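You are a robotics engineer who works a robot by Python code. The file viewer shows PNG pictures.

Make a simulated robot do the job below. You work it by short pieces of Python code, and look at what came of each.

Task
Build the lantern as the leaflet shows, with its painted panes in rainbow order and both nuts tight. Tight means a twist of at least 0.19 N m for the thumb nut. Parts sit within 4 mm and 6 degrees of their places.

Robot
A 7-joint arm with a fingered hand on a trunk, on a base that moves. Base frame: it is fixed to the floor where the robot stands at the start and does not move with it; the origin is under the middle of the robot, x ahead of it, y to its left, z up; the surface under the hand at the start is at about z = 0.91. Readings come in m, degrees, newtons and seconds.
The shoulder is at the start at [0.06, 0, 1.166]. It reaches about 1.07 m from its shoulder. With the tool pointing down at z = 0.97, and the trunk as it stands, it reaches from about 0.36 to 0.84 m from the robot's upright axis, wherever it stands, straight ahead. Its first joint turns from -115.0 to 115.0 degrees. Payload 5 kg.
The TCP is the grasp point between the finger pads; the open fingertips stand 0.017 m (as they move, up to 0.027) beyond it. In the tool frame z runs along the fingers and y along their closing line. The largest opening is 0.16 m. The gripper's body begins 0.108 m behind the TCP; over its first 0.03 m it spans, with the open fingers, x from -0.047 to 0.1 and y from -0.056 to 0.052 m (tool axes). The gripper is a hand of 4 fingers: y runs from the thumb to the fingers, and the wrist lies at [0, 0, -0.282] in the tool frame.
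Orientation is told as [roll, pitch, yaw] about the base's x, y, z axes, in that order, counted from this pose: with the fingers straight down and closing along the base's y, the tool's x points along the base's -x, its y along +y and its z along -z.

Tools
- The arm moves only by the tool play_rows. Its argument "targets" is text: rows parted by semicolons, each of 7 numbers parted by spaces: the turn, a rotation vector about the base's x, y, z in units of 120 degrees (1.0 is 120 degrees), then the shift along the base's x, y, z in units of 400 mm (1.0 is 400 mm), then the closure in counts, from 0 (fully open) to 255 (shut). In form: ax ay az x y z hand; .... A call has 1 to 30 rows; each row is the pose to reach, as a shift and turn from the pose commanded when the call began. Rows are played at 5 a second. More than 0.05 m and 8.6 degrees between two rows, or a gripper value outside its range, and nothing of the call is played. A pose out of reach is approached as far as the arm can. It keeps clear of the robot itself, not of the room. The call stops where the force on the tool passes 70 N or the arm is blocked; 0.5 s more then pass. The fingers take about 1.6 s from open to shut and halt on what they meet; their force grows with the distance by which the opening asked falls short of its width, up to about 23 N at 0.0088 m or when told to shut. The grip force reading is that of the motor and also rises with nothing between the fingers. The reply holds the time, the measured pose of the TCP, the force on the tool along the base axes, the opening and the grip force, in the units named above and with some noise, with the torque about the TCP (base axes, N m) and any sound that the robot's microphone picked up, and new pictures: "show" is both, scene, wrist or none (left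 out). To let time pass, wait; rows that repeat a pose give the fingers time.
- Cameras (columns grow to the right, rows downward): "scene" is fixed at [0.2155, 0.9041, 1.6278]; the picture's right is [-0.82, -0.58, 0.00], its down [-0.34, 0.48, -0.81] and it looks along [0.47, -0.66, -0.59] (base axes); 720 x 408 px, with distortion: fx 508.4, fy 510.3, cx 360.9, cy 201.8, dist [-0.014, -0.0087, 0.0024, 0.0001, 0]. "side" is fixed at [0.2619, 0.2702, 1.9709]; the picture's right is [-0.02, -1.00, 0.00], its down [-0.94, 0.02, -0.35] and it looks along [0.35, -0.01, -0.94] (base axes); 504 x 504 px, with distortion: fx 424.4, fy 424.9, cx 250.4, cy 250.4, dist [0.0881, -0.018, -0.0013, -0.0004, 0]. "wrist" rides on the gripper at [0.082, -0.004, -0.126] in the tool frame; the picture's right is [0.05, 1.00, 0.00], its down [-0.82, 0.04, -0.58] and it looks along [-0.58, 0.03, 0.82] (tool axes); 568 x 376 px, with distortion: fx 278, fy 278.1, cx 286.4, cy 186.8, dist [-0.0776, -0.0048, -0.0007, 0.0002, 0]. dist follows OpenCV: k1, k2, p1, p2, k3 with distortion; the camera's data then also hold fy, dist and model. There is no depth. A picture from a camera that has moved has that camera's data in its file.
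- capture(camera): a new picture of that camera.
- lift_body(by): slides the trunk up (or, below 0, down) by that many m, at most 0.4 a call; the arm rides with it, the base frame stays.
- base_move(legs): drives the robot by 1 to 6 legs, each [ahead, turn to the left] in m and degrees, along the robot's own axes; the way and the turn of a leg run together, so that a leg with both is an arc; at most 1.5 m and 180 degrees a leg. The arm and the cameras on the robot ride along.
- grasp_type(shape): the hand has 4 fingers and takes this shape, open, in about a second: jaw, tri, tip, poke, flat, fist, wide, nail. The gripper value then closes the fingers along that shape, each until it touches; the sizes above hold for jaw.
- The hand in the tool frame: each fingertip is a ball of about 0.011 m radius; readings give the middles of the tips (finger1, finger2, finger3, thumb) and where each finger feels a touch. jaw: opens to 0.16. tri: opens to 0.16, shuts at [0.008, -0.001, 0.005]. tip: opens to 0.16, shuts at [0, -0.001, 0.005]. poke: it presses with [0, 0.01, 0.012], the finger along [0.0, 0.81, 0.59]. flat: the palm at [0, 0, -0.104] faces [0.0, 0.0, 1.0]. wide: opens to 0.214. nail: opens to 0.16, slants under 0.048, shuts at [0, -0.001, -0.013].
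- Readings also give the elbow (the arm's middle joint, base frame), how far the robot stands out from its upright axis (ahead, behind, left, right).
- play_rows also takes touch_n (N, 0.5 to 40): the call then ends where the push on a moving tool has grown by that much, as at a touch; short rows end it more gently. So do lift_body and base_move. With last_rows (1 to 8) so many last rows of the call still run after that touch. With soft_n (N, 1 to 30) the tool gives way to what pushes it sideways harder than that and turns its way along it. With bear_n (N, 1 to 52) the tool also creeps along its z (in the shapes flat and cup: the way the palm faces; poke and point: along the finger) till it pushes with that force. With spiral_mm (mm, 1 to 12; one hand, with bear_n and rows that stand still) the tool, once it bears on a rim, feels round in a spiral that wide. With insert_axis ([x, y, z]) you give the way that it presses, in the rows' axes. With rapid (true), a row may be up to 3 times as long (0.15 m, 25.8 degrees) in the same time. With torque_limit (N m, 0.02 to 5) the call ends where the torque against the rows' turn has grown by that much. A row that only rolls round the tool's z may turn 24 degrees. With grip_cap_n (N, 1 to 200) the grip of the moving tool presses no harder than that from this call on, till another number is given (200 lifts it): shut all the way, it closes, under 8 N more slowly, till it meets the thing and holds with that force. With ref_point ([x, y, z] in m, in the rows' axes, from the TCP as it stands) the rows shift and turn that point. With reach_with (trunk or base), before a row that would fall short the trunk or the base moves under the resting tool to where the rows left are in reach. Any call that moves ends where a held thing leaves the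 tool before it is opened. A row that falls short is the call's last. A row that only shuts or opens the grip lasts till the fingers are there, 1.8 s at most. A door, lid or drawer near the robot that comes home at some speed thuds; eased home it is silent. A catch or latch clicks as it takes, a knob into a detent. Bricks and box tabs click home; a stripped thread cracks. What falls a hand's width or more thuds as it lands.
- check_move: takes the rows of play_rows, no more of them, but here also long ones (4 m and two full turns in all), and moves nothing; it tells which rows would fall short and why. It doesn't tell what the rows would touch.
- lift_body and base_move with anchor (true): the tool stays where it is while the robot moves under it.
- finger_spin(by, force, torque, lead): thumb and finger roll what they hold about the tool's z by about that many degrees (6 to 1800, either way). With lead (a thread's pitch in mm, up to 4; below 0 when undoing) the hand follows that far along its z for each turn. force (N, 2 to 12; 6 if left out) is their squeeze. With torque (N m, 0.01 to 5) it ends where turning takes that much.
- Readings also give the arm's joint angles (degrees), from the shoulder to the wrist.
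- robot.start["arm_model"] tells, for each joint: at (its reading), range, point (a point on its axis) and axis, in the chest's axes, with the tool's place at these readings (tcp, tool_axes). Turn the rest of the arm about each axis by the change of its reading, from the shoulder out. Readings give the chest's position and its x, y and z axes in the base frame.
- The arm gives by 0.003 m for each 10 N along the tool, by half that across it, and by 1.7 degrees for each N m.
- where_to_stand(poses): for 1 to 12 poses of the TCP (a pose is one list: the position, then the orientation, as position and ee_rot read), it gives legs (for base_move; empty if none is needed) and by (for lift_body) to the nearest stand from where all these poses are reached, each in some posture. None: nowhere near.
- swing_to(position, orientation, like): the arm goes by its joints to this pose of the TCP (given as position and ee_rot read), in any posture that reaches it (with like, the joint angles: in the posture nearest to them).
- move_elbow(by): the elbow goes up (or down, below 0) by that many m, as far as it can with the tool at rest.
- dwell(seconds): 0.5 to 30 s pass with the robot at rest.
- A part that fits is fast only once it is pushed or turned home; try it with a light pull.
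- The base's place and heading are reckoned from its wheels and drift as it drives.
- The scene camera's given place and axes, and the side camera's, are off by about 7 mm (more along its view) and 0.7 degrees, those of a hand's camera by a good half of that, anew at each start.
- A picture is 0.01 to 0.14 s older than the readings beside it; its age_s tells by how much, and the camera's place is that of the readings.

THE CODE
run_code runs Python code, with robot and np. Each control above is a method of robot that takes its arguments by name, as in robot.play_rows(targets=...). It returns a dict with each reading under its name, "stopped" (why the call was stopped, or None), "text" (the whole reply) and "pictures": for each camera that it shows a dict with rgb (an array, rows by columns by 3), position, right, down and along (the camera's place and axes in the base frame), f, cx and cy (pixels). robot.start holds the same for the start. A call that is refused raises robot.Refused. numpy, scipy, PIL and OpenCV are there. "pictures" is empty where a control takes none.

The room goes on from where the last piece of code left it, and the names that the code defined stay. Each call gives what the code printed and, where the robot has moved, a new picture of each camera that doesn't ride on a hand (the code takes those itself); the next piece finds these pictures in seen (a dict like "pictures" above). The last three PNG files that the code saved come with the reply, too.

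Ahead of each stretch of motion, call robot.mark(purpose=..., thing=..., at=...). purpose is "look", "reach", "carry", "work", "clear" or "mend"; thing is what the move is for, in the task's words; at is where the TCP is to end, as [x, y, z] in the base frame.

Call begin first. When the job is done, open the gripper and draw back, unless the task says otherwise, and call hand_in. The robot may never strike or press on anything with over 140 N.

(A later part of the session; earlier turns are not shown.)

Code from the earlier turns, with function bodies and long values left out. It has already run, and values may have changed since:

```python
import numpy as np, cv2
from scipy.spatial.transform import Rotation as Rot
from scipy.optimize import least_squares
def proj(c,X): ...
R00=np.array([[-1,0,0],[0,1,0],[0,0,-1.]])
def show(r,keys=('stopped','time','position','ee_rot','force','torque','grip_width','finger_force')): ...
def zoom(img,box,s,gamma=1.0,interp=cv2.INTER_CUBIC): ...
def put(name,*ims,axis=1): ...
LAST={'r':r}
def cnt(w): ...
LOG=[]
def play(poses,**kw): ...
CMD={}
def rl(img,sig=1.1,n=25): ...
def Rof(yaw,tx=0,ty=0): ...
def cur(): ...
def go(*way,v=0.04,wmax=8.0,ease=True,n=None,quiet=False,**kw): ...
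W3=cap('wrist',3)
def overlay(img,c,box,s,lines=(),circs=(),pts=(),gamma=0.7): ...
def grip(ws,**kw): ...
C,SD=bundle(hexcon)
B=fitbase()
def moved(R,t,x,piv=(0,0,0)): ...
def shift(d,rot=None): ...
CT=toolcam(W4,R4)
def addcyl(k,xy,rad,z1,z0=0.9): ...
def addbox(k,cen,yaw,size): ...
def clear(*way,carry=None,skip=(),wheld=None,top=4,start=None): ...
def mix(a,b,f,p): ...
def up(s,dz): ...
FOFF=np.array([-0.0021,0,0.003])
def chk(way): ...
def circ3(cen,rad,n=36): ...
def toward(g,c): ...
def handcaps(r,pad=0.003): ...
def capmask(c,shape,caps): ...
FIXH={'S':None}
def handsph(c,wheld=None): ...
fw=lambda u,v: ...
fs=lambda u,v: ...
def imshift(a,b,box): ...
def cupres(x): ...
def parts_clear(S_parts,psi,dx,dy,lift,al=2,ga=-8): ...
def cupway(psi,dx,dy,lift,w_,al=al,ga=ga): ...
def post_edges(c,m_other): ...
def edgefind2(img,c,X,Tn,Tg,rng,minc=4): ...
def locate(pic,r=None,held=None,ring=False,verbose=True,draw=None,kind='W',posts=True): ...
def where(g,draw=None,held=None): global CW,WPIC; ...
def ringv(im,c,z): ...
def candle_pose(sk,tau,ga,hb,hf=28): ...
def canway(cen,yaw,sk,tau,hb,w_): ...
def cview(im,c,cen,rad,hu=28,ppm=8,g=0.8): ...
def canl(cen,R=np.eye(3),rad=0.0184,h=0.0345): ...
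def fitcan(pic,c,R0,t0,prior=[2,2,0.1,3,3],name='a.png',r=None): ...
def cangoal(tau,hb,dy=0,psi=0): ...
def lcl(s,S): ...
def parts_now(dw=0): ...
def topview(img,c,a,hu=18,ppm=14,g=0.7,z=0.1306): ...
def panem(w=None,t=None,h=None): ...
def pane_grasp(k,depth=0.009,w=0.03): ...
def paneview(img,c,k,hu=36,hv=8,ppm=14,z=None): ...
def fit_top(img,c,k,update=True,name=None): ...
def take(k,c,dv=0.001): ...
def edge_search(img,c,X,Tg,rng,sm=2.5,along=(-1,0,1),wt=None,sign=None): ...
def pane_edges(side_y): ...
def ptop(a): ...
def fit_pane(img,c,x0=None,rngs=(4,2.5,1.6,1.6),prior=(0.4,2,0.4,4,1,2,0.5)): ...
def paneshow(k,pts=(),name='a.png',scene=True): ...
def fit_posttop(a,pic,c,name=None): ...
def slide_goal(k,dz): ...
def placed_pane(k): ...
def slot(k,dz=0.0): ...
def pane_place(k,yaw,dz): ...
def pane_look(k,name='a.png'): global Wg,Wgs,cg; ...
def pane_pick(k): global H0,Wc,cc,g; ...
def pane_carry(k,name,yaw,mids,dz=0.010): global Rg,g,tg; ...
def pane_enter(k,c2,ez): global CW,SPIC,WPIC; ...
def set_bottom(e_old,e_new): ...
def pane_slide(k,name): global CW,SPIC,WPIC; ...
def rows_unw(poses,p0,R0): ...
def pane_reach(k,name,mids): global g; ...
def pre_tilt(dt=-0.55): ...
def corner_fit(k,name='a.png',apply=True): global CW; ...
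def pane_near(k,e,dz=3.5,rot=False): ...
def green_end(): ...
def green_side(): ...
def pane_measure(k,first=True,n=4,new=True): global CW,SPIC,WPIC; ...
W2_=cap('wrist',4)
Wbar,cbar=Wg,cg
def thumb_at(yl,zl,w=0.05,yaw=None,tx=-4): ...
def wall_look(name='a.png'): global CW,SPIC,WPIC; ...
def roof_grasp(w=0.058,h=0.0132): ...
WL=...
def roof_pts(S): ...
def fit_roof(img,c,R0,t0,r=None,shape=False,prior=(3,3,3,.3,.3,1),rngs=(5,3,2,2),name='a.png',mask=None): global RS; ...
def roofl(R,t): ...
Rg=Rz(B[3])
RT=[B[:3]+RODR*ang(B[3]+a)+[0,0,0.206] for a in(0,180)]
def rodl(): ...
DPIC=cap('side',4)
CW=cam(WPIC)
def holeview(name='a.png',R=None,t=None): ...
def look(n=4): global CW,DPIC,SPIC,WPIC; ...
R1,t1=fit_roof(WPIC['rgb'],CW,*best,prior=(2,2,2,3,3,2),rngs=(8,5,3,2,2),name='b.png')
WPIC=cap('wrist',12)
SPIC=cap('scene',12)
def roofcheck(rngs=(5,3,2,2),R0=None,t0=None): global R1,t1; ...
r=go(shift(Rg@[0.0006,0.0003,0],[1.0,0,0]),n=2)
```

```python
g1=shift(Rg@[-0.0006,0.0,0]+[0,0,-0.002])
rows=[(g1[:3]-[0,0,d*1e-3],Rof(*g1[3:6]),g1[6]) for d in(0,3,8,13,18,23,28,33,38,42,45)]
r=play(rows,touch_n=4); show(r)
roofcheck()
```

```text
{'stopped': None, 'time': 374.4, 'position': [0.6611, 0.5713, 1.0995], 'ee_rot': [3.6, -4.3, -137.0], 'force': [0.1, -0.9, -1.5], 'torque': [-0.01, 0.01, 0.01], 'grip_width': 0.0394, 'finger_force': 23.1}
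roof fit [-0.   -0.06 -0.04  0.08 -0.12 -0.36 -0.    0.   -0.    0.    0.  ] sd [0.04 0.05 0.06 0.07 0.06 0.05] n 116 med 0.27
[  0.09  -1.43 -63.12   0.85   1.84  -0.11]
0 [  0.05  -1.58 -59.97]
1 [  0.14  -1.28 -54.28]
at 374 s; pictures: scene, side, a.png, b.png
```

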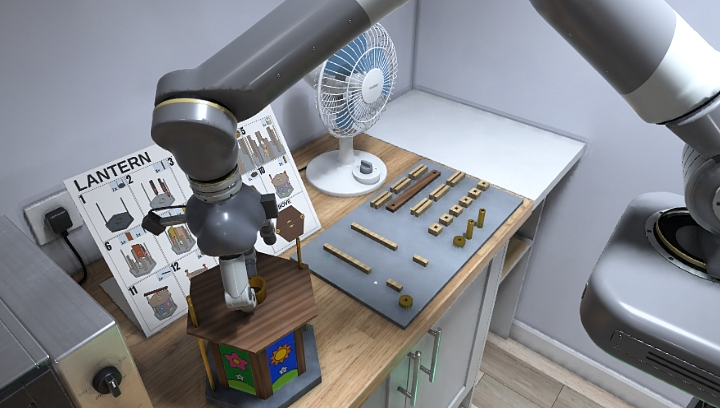

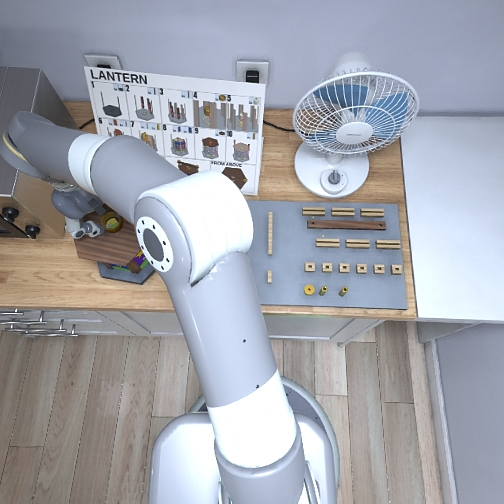

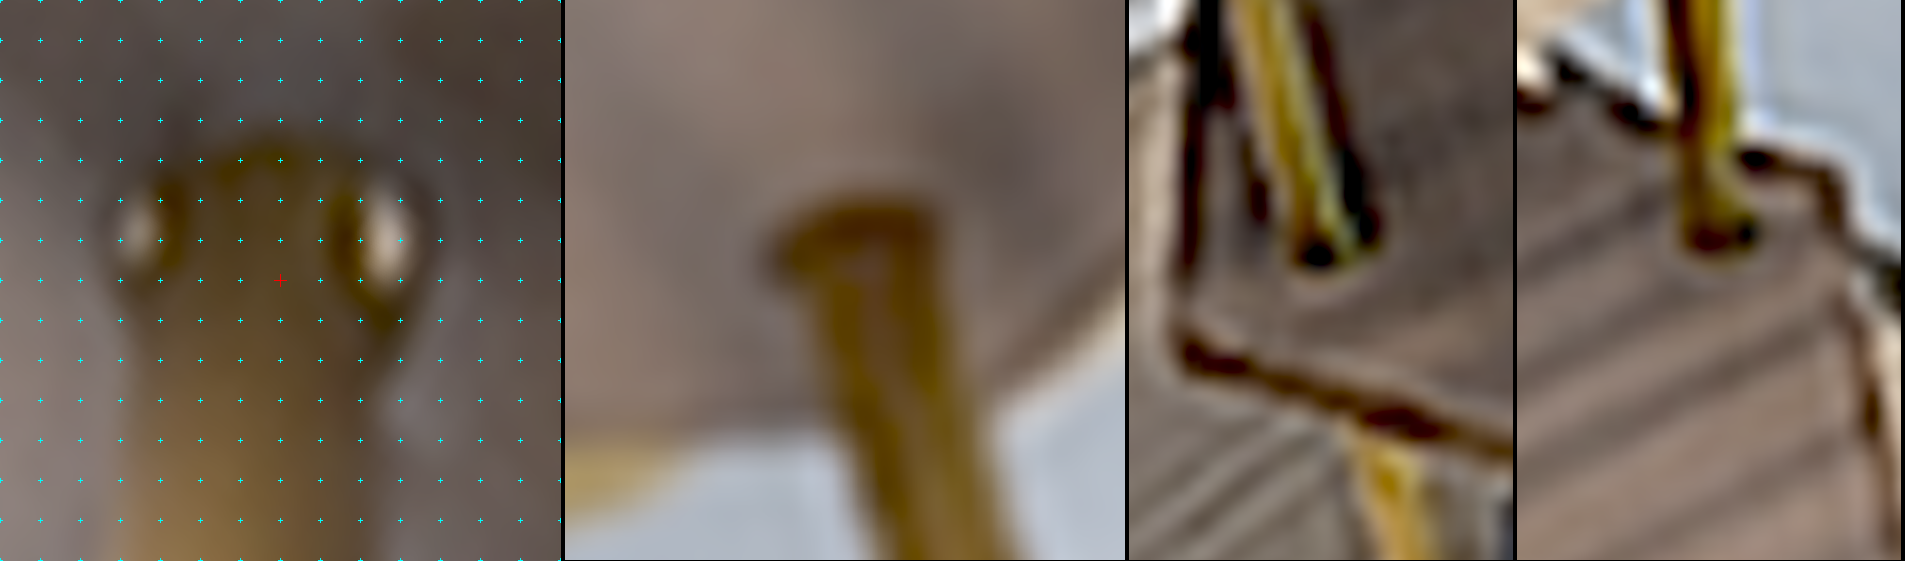

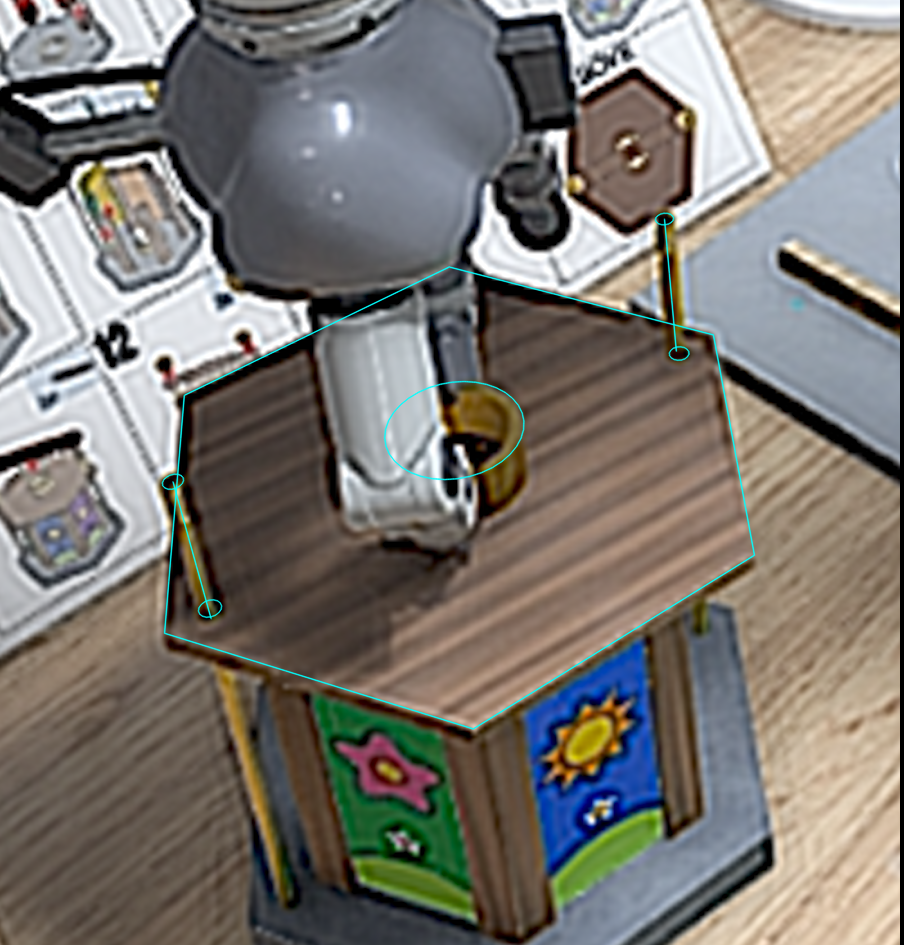

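```python
s=cur()
rows=[(s[:3]-[0,0,d*1e-3],CMD['R'],s[6]) for d in(2,4,6,7.5,9,10.5,12,13,14,15)]
r=play(rows,touch_n=3); show(r)
roofcheck()
print((t1[2]-B[2])*1e3)
```

```text
{'stopped': "stopped in row 8: the force on the tool changed by as much as was asked; the commanded pose now lies on the row's line, as far along as the tool got", 'time': 376.6, 'position': [0.6609, 0.5722, 1.0884], 'ee_rot': [3.6, -4.3, -137.0], 'force': [-0.5, -0.5, -1.1], 'torque': [0.03, 0.02, 0.03], 'grip_width': 0.0394, 'finger_force': 23.6}
roof fit [ 0.3  -0.36  0.25 -0.76 -1.55 -0.11 -0.    0.   -0.    0.    0.  ] sd [0.05 0.05 0.06 0.07 0.06 0.05] n 116 med 0.26
[ -0.73  -2.62 -71.74   0.12   0.24  -0.23]
0 [ -0.74  -2.98 -66.12]
1 [ -0.73  -2.27 -65.37]
140.25638205905045
at 377 s; pictures: scene, side, a.png, b.png
```

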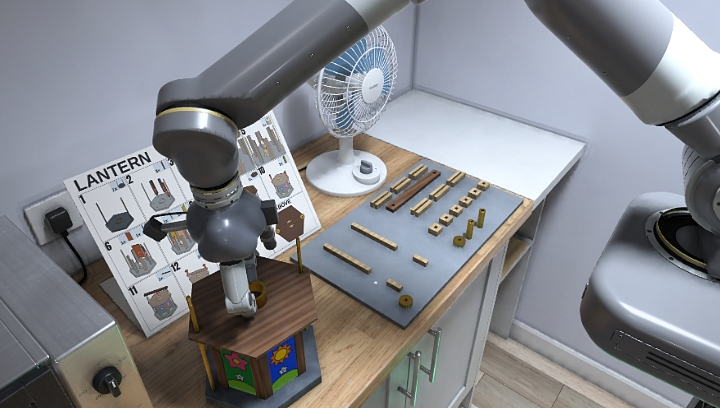

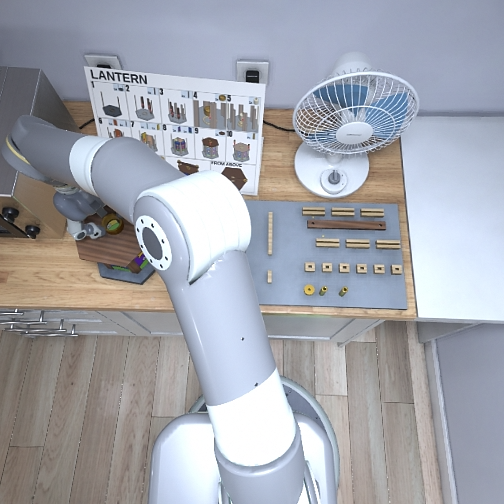

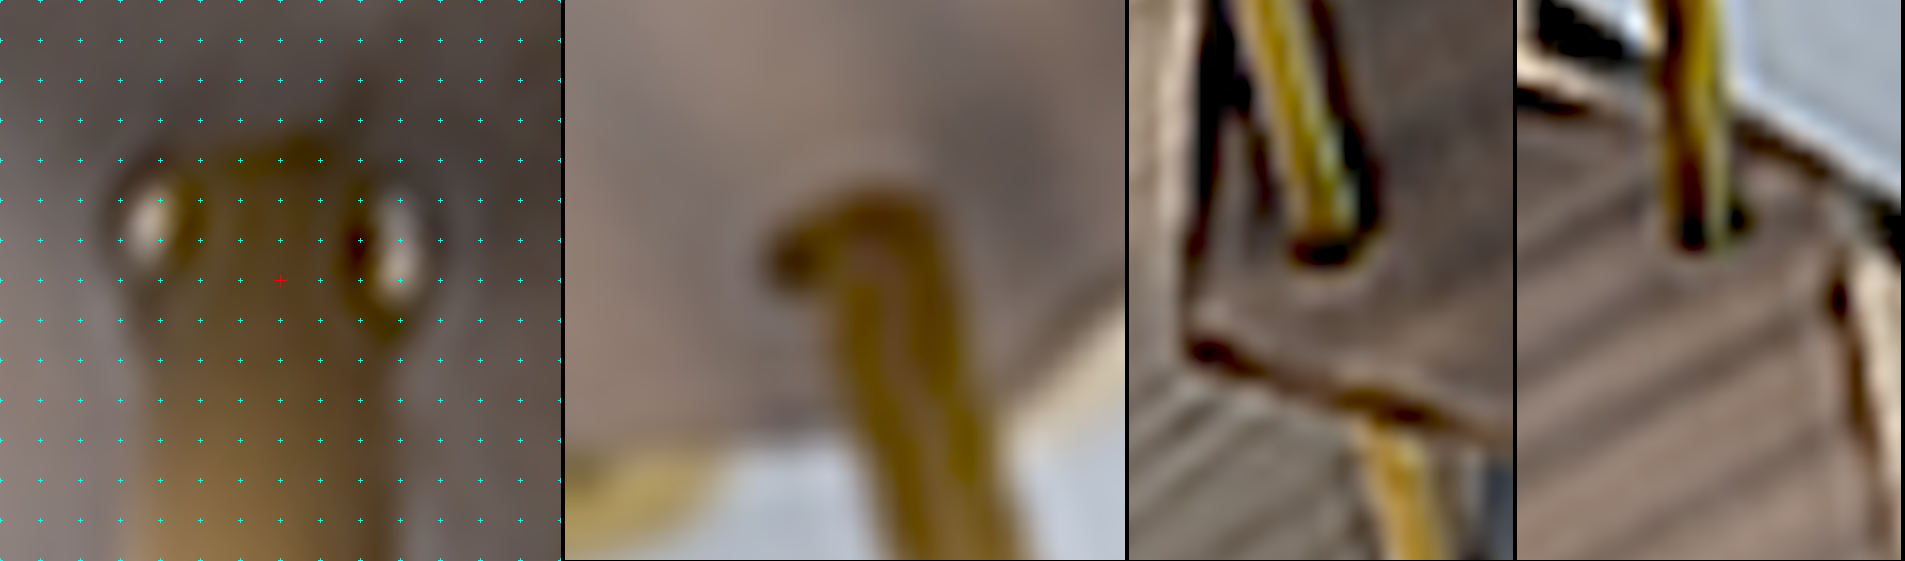

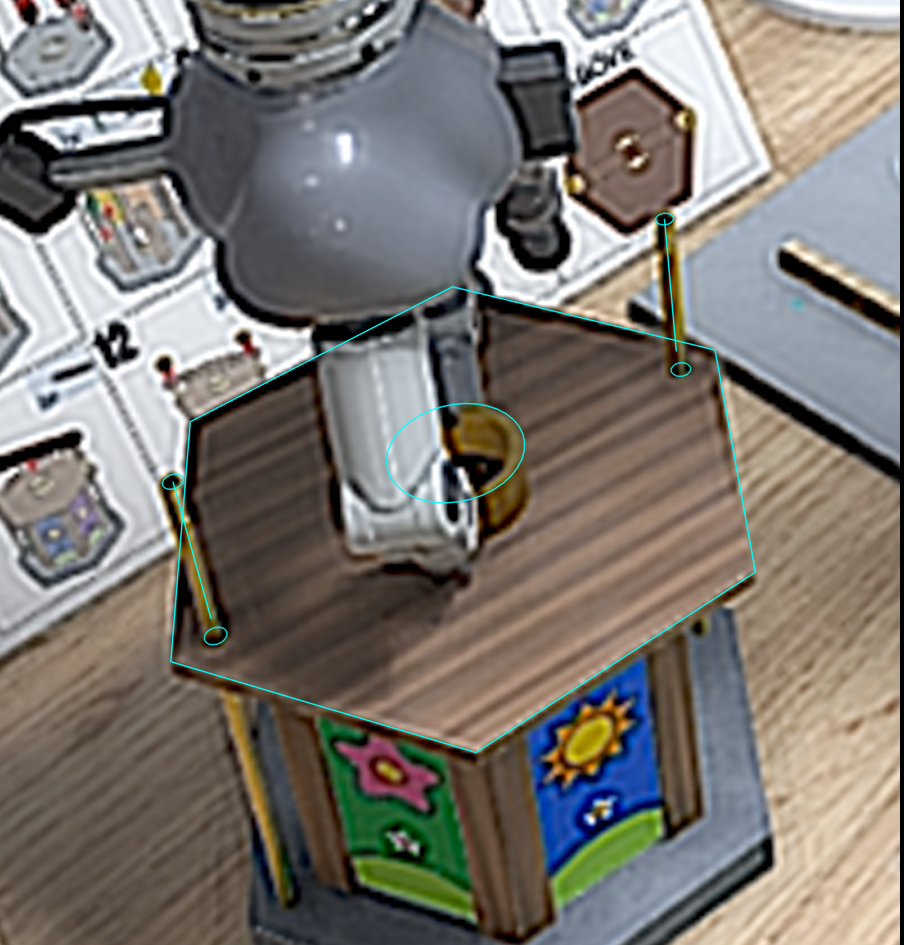

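```python
ROOF=(R1.copy(),t1.copy())
im=[]
for k in ['W0','W1','W2','W3','Wa','Wt','W2_','WL','Wc','Wk','Wg','Wbar']:
    im.append(cv2.putText(zoom(globals()[k]['rgb'],(0,0,568,376),0.8).copy(),k,(5,20),0,0.7,(255,0,0),2))
put('a.png',*[np.concatenate(im[i:i+4],1) for i in(0,4,8)],axis=0)
put('b.png',zoom(rl(SPIC['rgb']),(390,190,510,320),7),zoom(rl(DPIC['rgb']),(295,270,365,310),12))
```

```text
at 377 s; pictures: a.png, b.png
```

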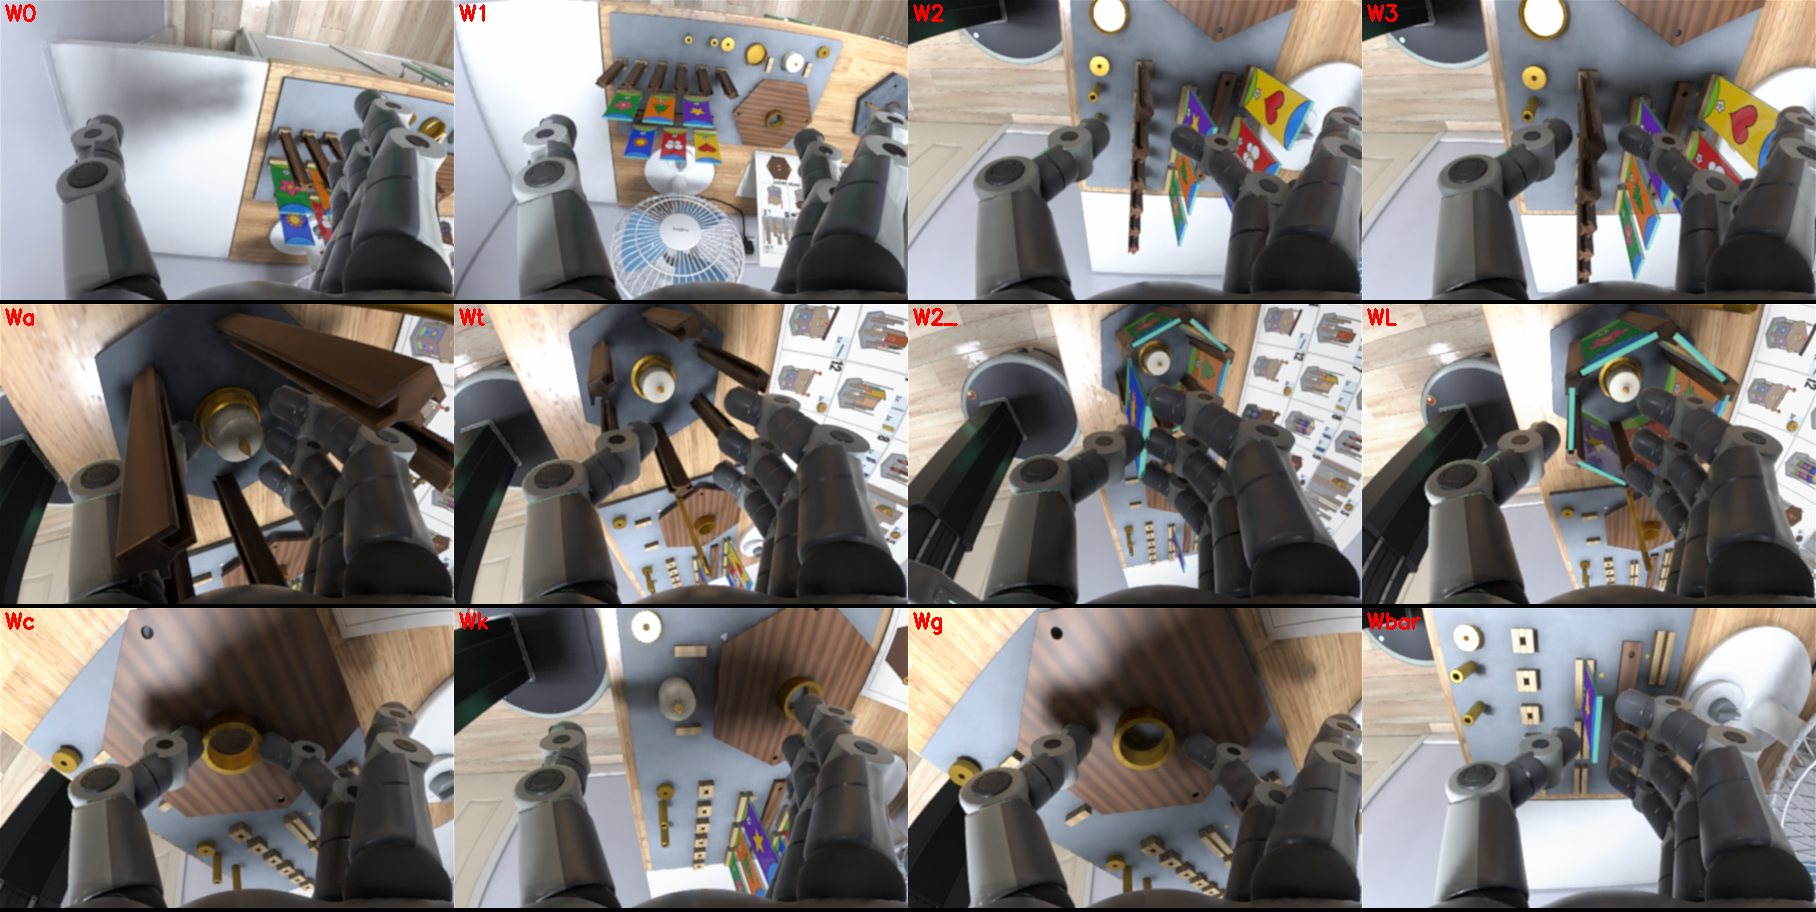

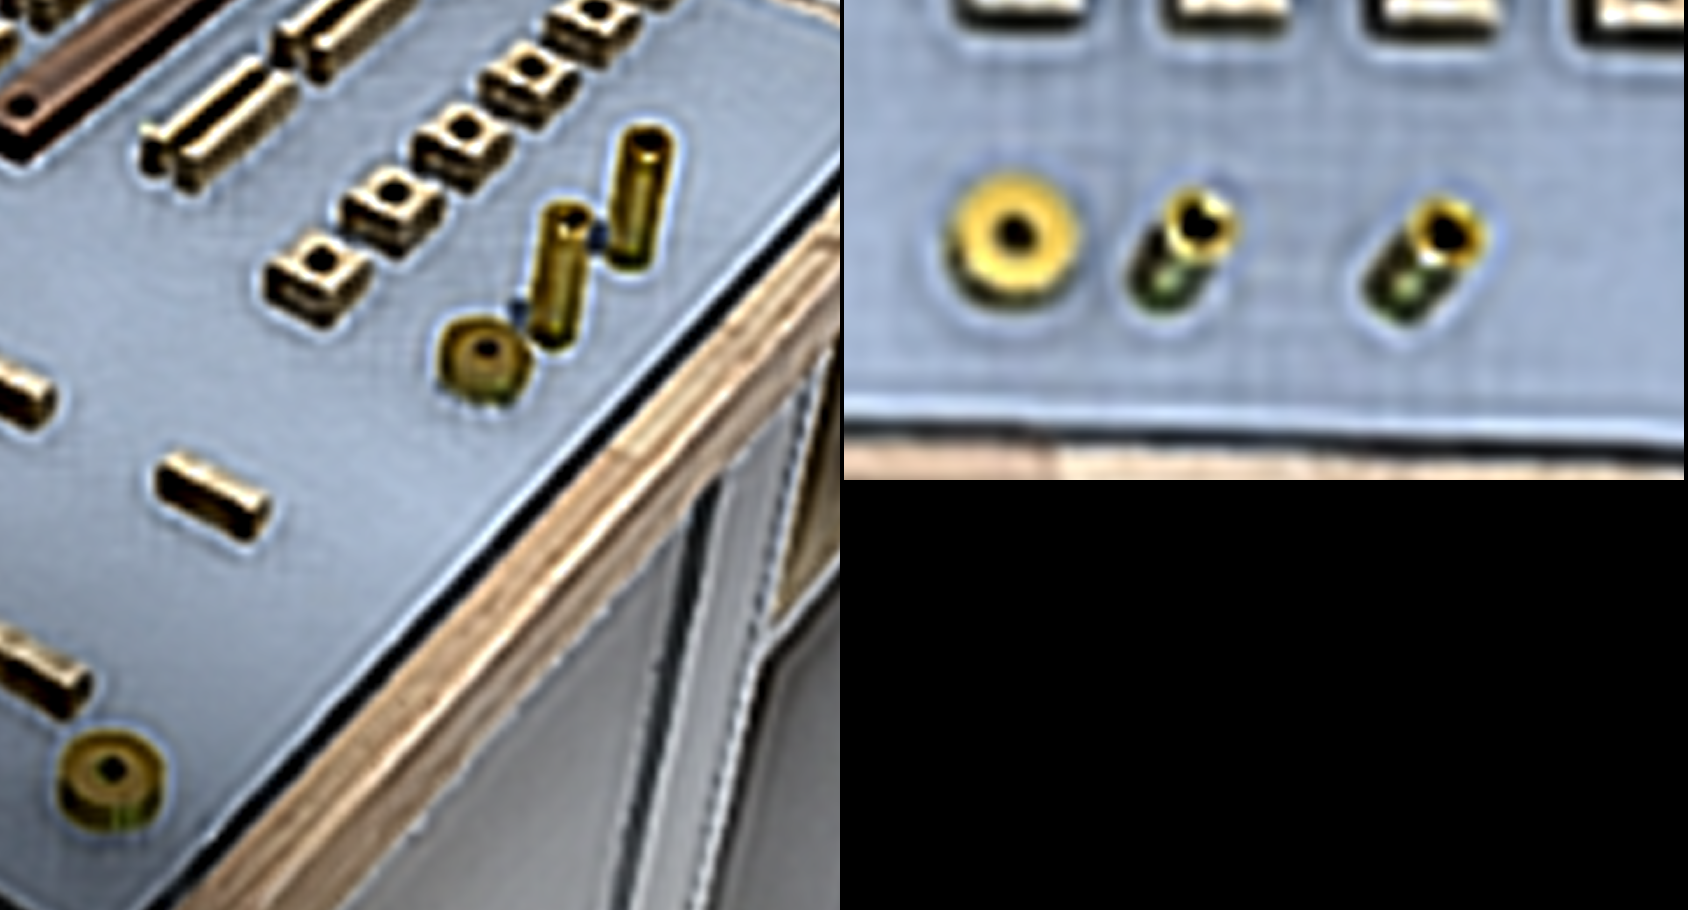

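```python
a=np.rot90(zoom(rl(W2_['rgb']),(430,0,568,160),6),1); b=np.rot90(zoom(rl(WL['rgb']),(450,0,568,160),6),1)
put('a.png',np.ascontiguousarray(a),np.ascontiguousarray(b))
put('b.png',zoom(rl(Wbar['rgb']),(95,10,175,160),7),zoom(rl(W3['rgb']),(180,70,250,170),10))
put('c.png',zoom(rl(WPIC['rgb']),(400,0,568,160),6))
import inspect
print(FIXH)
```

```text
{'S': None}
at 377 s; pictures: a.png, b.png, c.png
```

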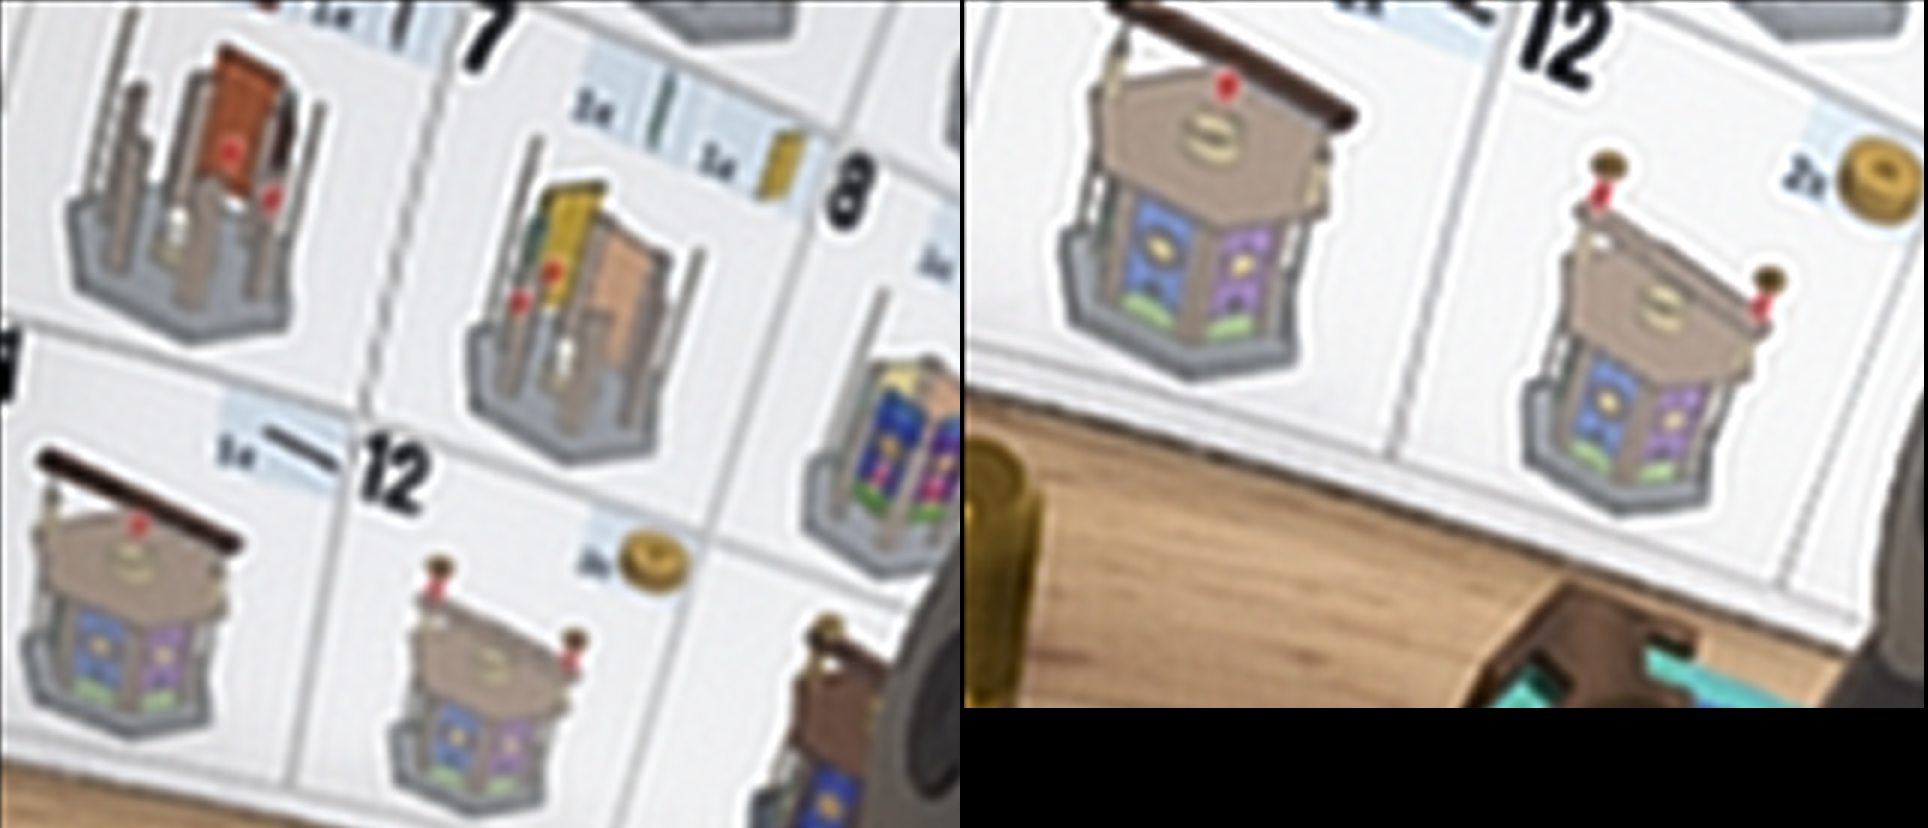

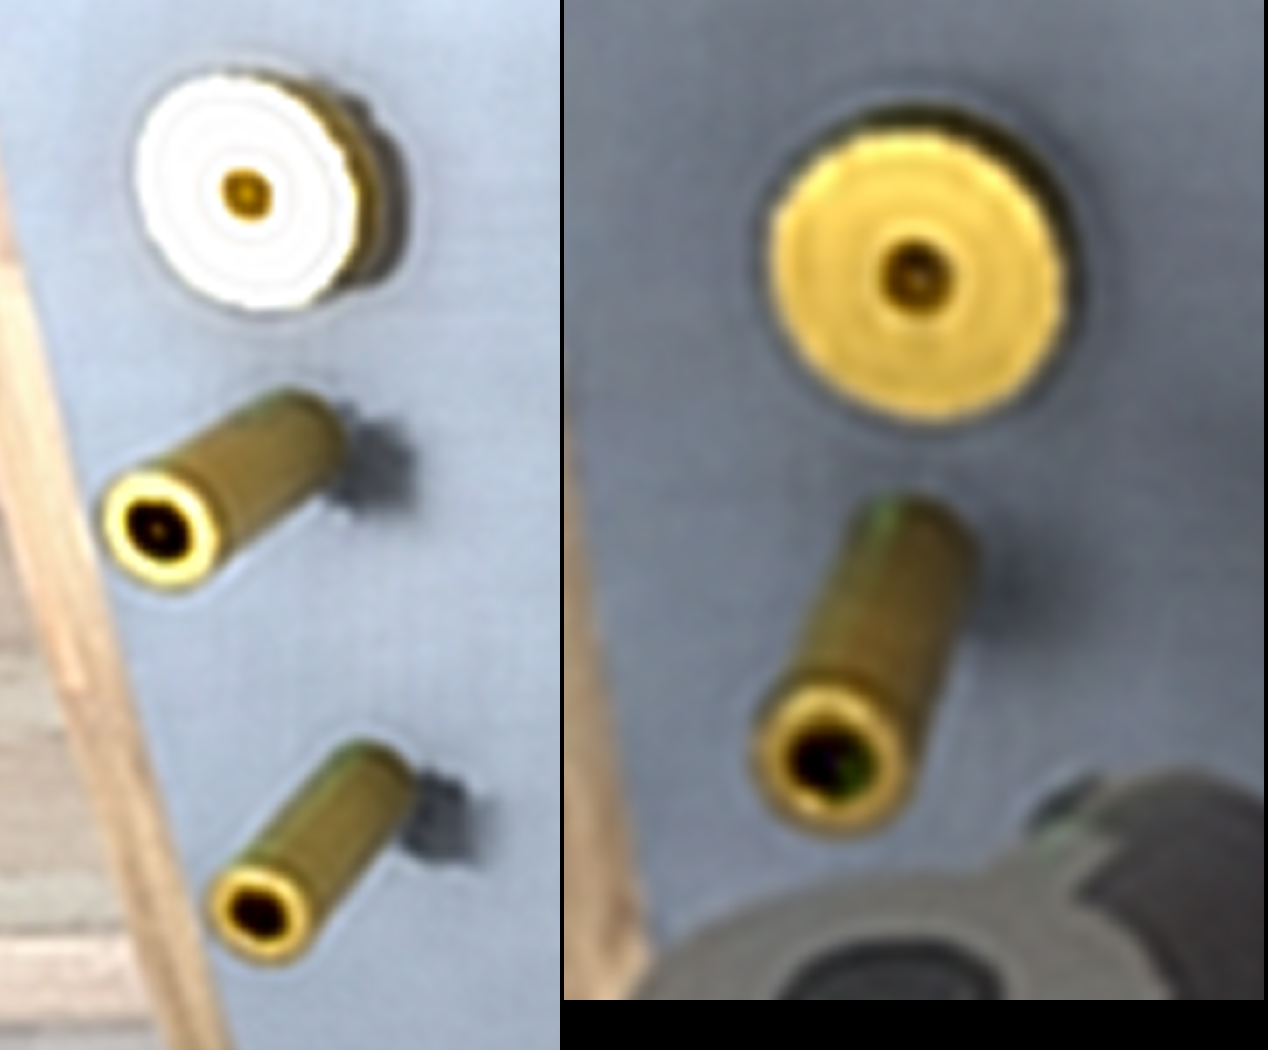

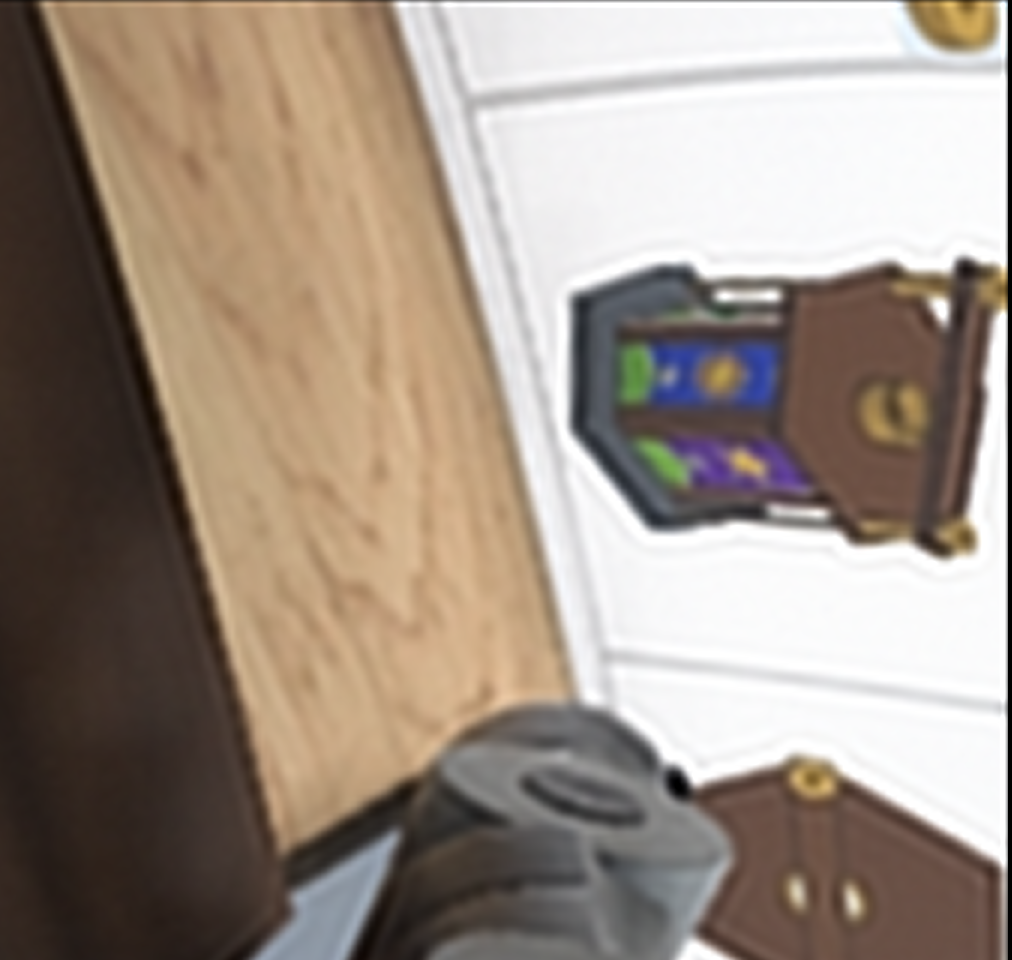

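```python
def cyl_pts(R,t,ro,ri,L,c,n=28,ns=14):
    """top centre t, axis R[:,2]; returns points, tangents, kinds"""
    ez=R[:,2]; d=c['t']-t; e1=d-ez*(d@ez); D=np.linalg.norm(e1); e1/=D; e2=np.cross(ez,e1)
    th=np.arange(n)*2*np.pi/n; rad=lambda a:np.cos(a)[:,None]*e1+np.sin(a)[:,None]*e2; tan=lambda a:-np.sin(a)[:,None]*e1+np.cos(a)[:,None]*e2
    X=[t+ro*rad(th),t+ri*rad(th[::2])]; T=[tan(th),tan(th[::2])]; K=[np.where(np.cos(th)<0.1,0,4),np.full(len(th[::2]),1)]
    a0=np.arccos(min(ro/D,0.99)); s=np.linspace(0.1,0.92,ns)
    for sg in(1,-1):
        X.append(t+ro*rad(np.array([sg*a0]))-s[:,None]*L*ez); T.append(np.tile(ez,(ns,1))); K.append(np.full(ns,2))
    tb=np.linspace(-1,1,11)*a0*0.85; X.append(t-L*ez+ro*rad(tb)); T.append(tan(tb)); K.append(np.full(11,3))
    return np.concatenate(X),np.concatenate(T),np.concatenate(K)
def handmask(c,sh,r=None,m=0.002):
    Rt=c['R']@CT['R'].T; pt=c['t']-Rt@CT['t']+Rt@FOFF
    rr=dict(position=pt,ee_rot=Rot.from_matrix(Rt@R00.T).as_euler('xyz',degrees=True),fingertips=(r or LAST['r'])['fingertips']); return capmask(c,sh,handcaps(rr,m))
def cyll(R,t,S,c):
    ro,ri,L=np.array(S)*1e-3; X,T,K=cyl_pts(R,t,ro,ri,L,c,ns=2)
    s=X[K==2]
    return [circ3([0,0,0],ro)@R.T+t,circ3([0,0,0],ri)@R.T+t,s[:2],s[2:],X[K==3]]
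def fit_cyl(views,R0,t0,S,prior=(3,3,1,.1,.1,.01,.01,.01),rngs=(4,3,2,1.5),name='a.png',sg=(0.3,0.5,0.3,0.5,0.6),zs=10):
    """views: (img,c,mask); S: ro,ri,L in mm"""
    x=np.zeros(8); pr=np.array(prior,float); S=np.array(S,float); sg=np.array(sg)
    P=lambda x:moved(R0,t0,np.r_[x[:5],0]); G=lambda x,c:cyl_pts(*P(x),*((S+x[5:])*1e-3),c)
    for rng in rngs:
        obs=[]
        for img,c,mask in views:
            X,T,K=G(x,c); u0=proj(c,X); sh=img.shape; vis=(u0[:,0]>5)&(u0[:,1]>4)&(u0[:,0]<sh[1]-6)&(u0[:,1]<sh[0]-6)&(sg[K]<50)
            if mask is not None: vis&=~mask[np.clip(u0[:,1],0,sh[0]-1).astype(int),np.clip(u0[:,0],0,sh[1]-1).astype(int)]
            uv,n,ok=edge_search(img,c,X[vis],T[vis],rng,along=(-0.5,0,0.5)); obs.append((c,vis,uv,n,ok,sg[K[vis]]))
        def errs(x): return [((proj(c,G(x,c)[0][vis])-uv)*n).sum(1) for c,vis,uv,n,ok,s in obs]
        def f(x,rob):
            e=np.concatenate([(e/o[5])[o[4]] for e,o in zip(errs(x),obs)]); return np.r_[np.sign(e)*rob*np.sqrt(np.log1p((e/rob)**2)),x/pr]
        s_=least_squares(f,x,args=(1.5 if rng<2.5 else 5,)); x=s_.x
    R,t=P(x); E=errs(x); print('cyl fit',x.round(2),'sd',np.sqrt(np.diag(np.linalg.inv(s_.jac.T@s_.jac))).round(2),'n',[int(o[4].sum()) for o in obs],'med',[round(float(np.median(np.abs(e[o[4]]))),2) for e,o in zip(E,obs)],'t',t.round(4))
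    if name:
        ims=[]
        for (img,c,mask),o,e in zip(views,obs,E):
            u=proj(c,G(x,c)[0]); lo=np.floor(u.min(0)-8).astype(int); hi=np.ceil(u.max(0)+8).astype(int); s=min(zs,int(600/max(hi-lo))+1)
            im=overlay(rl(img),c,(*lo,*hi),s,cyll(R,t,S+x[5:],c)).copy()
            for uu,ee in zip(o[2][o[4]],e[o[4]]): cv2.circle(im,tuple(int(v) for v in (uu-lo+0.5)*s),2,(0,255,0) if abs(ee)<0.6 else (255,0,0),-1)
            ims.append(im)
        put(name,*ims)
    return R,t,S+x[5:]
I3=np.eye(3)
SP={}
for k,p in(('spA',(0.5223,0.0803,0.966)),('spB',(0.5196,0.0306,0.966))):
    R,t,S=fit_cyl([(Wbar['rgb'],cbar,None)],I3,np.array(p),(6.8,3.8,46),prior=(3,3,0.3,.01,.01,2,2,3),name='a.png' if k=='spA' else None); print(S)
    R,t,S=fit_cyl([(SPIC['rgb'],C['S'],None),(DPIC['rgb'],C['D'],None)],I3,np.array(p),S,prior=(3,3,3,.01,.01,.01,.01,3),rngs=(2,1.5,1.5),name='b.png' if k=='spA' else None); SP[k]=t
R,t,S=fit_cyl([(Wbar['rgb'],cbar,None)],I3,np.array([0.5295,0.1125,0.934]),(14,3,14),prior=(3,3,0.3,.01,.01,2,2,3),name='c.png'); print(S)
```

```text
cyl fit [ 1.23  0.67 -0.01  0.    0.   -0.23 -0.62 -1.74] sd [0.17 0.09 0.3  0.01 0.01 0.04 0.12 0.53] n [79] med [0.11] t [0.5235 0.081  0.966 ]
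[ 6.5694  3.1843 44.2586]
cyl fit [ 0.5  -0.7  -0.05  0.    0.   -0.    0.    1.4 ] sd [0.17 0.26 0.37 0.01 0.01 0.01 0.01 0.57] n [71, 56] med [0.2, 0.22] t [0.5228 0.0796 0.9659]
cyl fit [ 0.69  0.4  -0.01  0.    0.   -0.06 -0.84 -1.58] sd [0.19 0.16 0.3  0.01 0.01 0.05 0.14 0.49] n [79] med [0.24] t [0.5203 0.031  0.966 ]
[ 6.741   2.9583 44.4168]
cyl fit [ 0.17 -0.4  -1.28 -0.    0.    0.    0.   -0.76] sd [0.17 0.28 0.36 0.01 0.01 0.01 0.01 0.56] n [72, 49] med [0.12, 0.09] t [0.5198 0.0302 0.9647]
cyl fit [  0.66   0.65  -0.    -0.     0.    -0.57  -0.3  -12.98] sd [0.15 0.05 0.3  0.01 0.01 0.04 0.12 0.54] n [81] med [0.1] t [0.5302 0.1131 0.934 ]
[13.4279  2.7015  1.0198]
at 377 s; pictures: a.png, b.png, c.png
```

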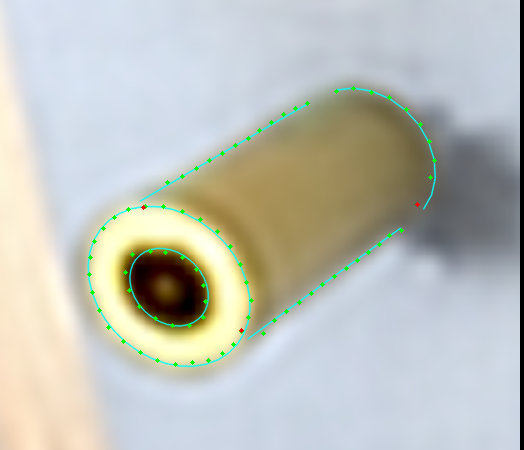

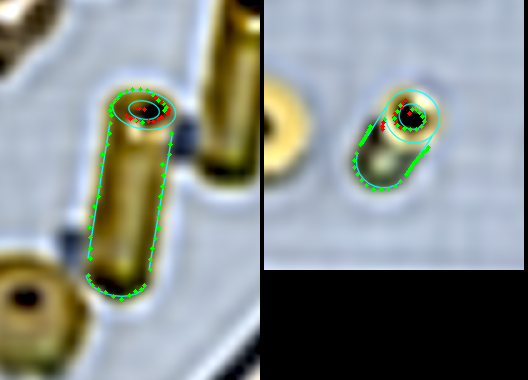

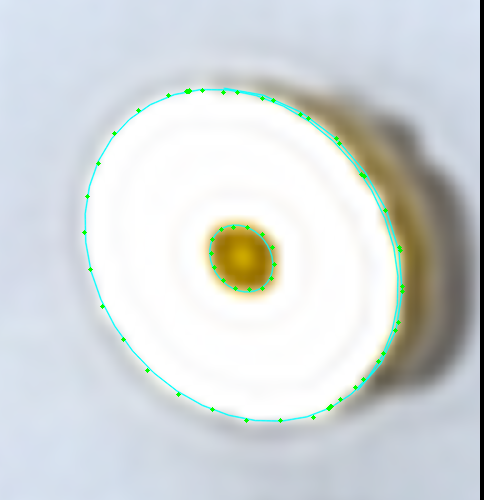

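```python
addcyl('roof',B[:2],0.104,B[2]+0.140,B[2]+0.132); addcyl('chim',B[:2],0.0222,B[2]+0.160,B[2]+0.139)
for k,i in(('rod0',0),('rod180',1)): addcyl(k,RT[i][:2],0.003,B[2]+0.2085)
bc=np.array([0.70575,-0.001]); addbox('bar',[*bc,0.925],-93.4,[0.2,0.023,0.011])
def pinch_wp(p,yaw,w,tx=-3.5,ty=0,zc=0.0045):
    """waypoint that has the middle of the pinch at p"""
    R=Rof(yaw,tx,ty); return np.r_[np.array(p)-R@(FOFF+[0,-0.0015,zc]),yaw,tx,ty,cnt(w)]
gA=pinch_wp(SP['spA']-[0,0,0.009],-135,0.030); print(gA)
s=cur(); s[6]=cnt(0.060)
w1=up(s,0.035); w2=mix(s,gA,0.15,s[:3]+[-0.012,-0.03,0.095]); w2[6]=s[6]
w3=mix(s,gA,0.5,[0.585,0.38,1.175]); w4=up(gA,0.032); w35=mix(s,gA,0.9,[0.535,0.14,1.06])
WAY=[w1,w2,w3,w35,w4]
clear(*WAY,start=s,top=6); clear(*WAY[1:],start=w1,top=6); clear(gA,start=w4,top=6); g2=gA.copy(); g2[6]=255; clear(up(g2,0.01),start=g2,wheld=0.013,top=6)
print(chk(WAY+[gA]))
```

```text
[   0.525     0.0803    0.9645 -135.       -3.5       0.      207.    ]
clear: hand-roof 3mm @0.00 [-2.0, -43.0, 7.0]; hand-chim 8mm @0.00 [-2.0, 41.0, 8.0]; hand-spA 15mm @0.99 [-2.0, -28.0, 7.0]; hand-post240 18mm @0.00 [-2.0, -43.0, 7.0]; hand-Lgrn 20mm @0.00 [-2.0, -43.0, 7.0]; hand-Lblu 22mm @0.00 [-2.0, -43.0, 7.0]
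clear: hand-spA 15mm @0.99 [-2.0, -28.0, 7.0]; hand-chim 23mm @0.00 [-2.0, -43.0, 7.0]; hand-spB 28mm @0.99 [-2.0, 26.0, 8.0]; hand-rod0 32mm @0.17 [-2.0, 39.0, 8.0]; hand-roof 37mm @0.00 [-2.0, -43.0, 7.0]; hand-nutB 43mm @0.99 [-2.0, -28.0, 7.0]
clear: hand-spA 6mm @0.57 [-2.0, -28.0, 7.0]; hand-nutB 13mm @0.86 [-2.0, -28.0, 7.0]; hand-spB 20mm @0.86 [-2.0, 32.0, 2.0]; hand-table 23mm @0.86 [-2.0, -28.0, 7.0]; hand-hold1 30mm @0.86 [-2.0, 26.0, 8.0]; hand-hold3 37mm @0.86 [-32.0, 124.0, -11.0]
clear: hand-spA -9mm @0.00 [-2.0, -13.0, 7.0]; hand-nutB 18mm @0.00 [-2.0, -13.0, 7.0]; hand-spB 20mm @0.00 [-11.0, 32.0, -3.0]; hand-hold3 21mm @0.00 [-32.0, 96.0, 8.0]; hand-hold2 25mm @0.00 [28.0, 96.0, 8.0]; hand-hold1 28mm @0.00 [28.0, 96.0, 8.0]
every row is in reach
True
at 377 s; pictures: scene, side
```

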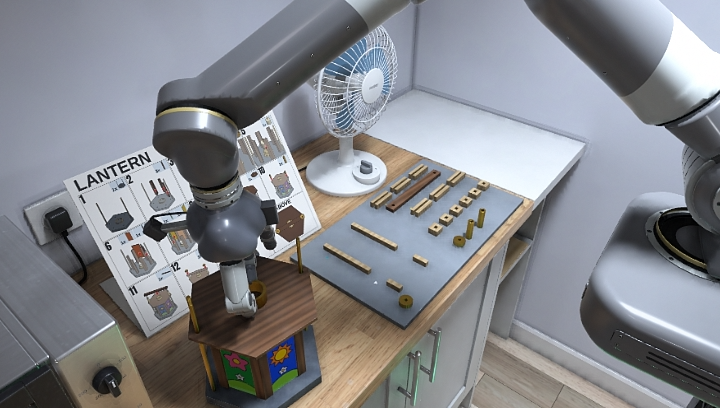

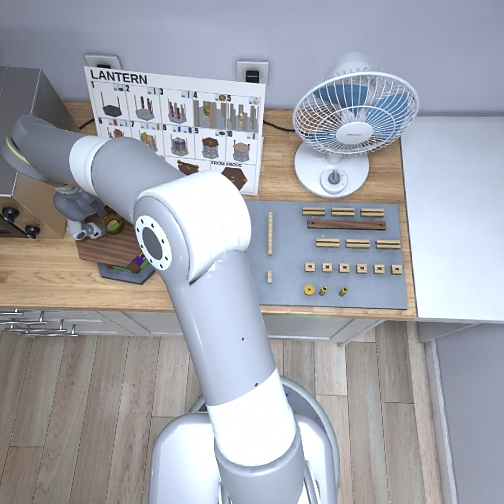

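```python
robot.mark(purpose='clear',thing='roof',at=[float(v) for v in w2[:3]])
r=grip([0.060])
r=go(w1,v=0.02,ease='out',touch_n=None) if False else None
robot.mark(purpose='reach',thing='spacer',at=[float(v) for v in gA[:3]])
r=go(*WAY,v=0.04,ease='soft')
look()
SPS=np.array([6.6,3.5,45.])
m=handmask(CW,WPIC['rgb'].shape)
R1,t1,_=fit_cyl([(WPIC['rgb'],CW,m)],I3,SP['spA'],SPS,prior=(3,3,1.5,.01,.01,.01,.5,.01),rngs=(6,4,2,1.5),name='a.png')
put('b.png',zoom(WPIC['rgb'],(0,0,568,376),2))
put('c.png',overlay(rl(SPIC['rgb']),C['S'],(150,210,350,408),5,roofl(Rg,B[:3]+[0,0,0.139])+rodl()))
print(r['fingertips'])
```

```text
{'stopped': None, 'time': 378.1, 'position': [0.6605, 0.572, 1.0887], 'ee_rot': [3.5, -4.2, -137.1], 'force': [1.0, -0.4, 1.5], 'torque': [0.06, 0.01, 0.0], 'grip_width': 0.059, 'finger_force': 0.0}
[[0.0299, 0.124, -0.0142], [0.0003, 0.0398, 0.0066], [-0.0294, 0.1243, -0.0147], [-0.0001, -0.0425, 0.0038]] {'touch': [None, None, None, [0.0079, -0.0467, 0.0182]]}
{'stopped': None, 'time': 382.7, 'position': [0.5254, 0.0804, 0.9967], 'ee_rot': [3.3, -0.2, -135.3], 'force': [0.3, 0.1, 0.6], 'torque': [0.0, -0.04, 0.02], 'grip_width': 0.031, 'finger_force': 0.0}
cyl fit [-2.4   1.81  1.43  0.    0.    0.   -0.3  -0.  ] sd [0.22 0.28 0.65 0.01 0.01 0.01 0.09 0.01] n [79] med [0.2] t [0.5204 0.0814 0.9674]
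[[0.0302, 0.1249, -0.0152], [0.001, 0.0264, 0.0054], [-0.0298, 0.1248, -0.0153], [0.0003, -0.0288, 0.0039]]
at 383 s; pictures: scene, side, a.png, b.png, c.png
```

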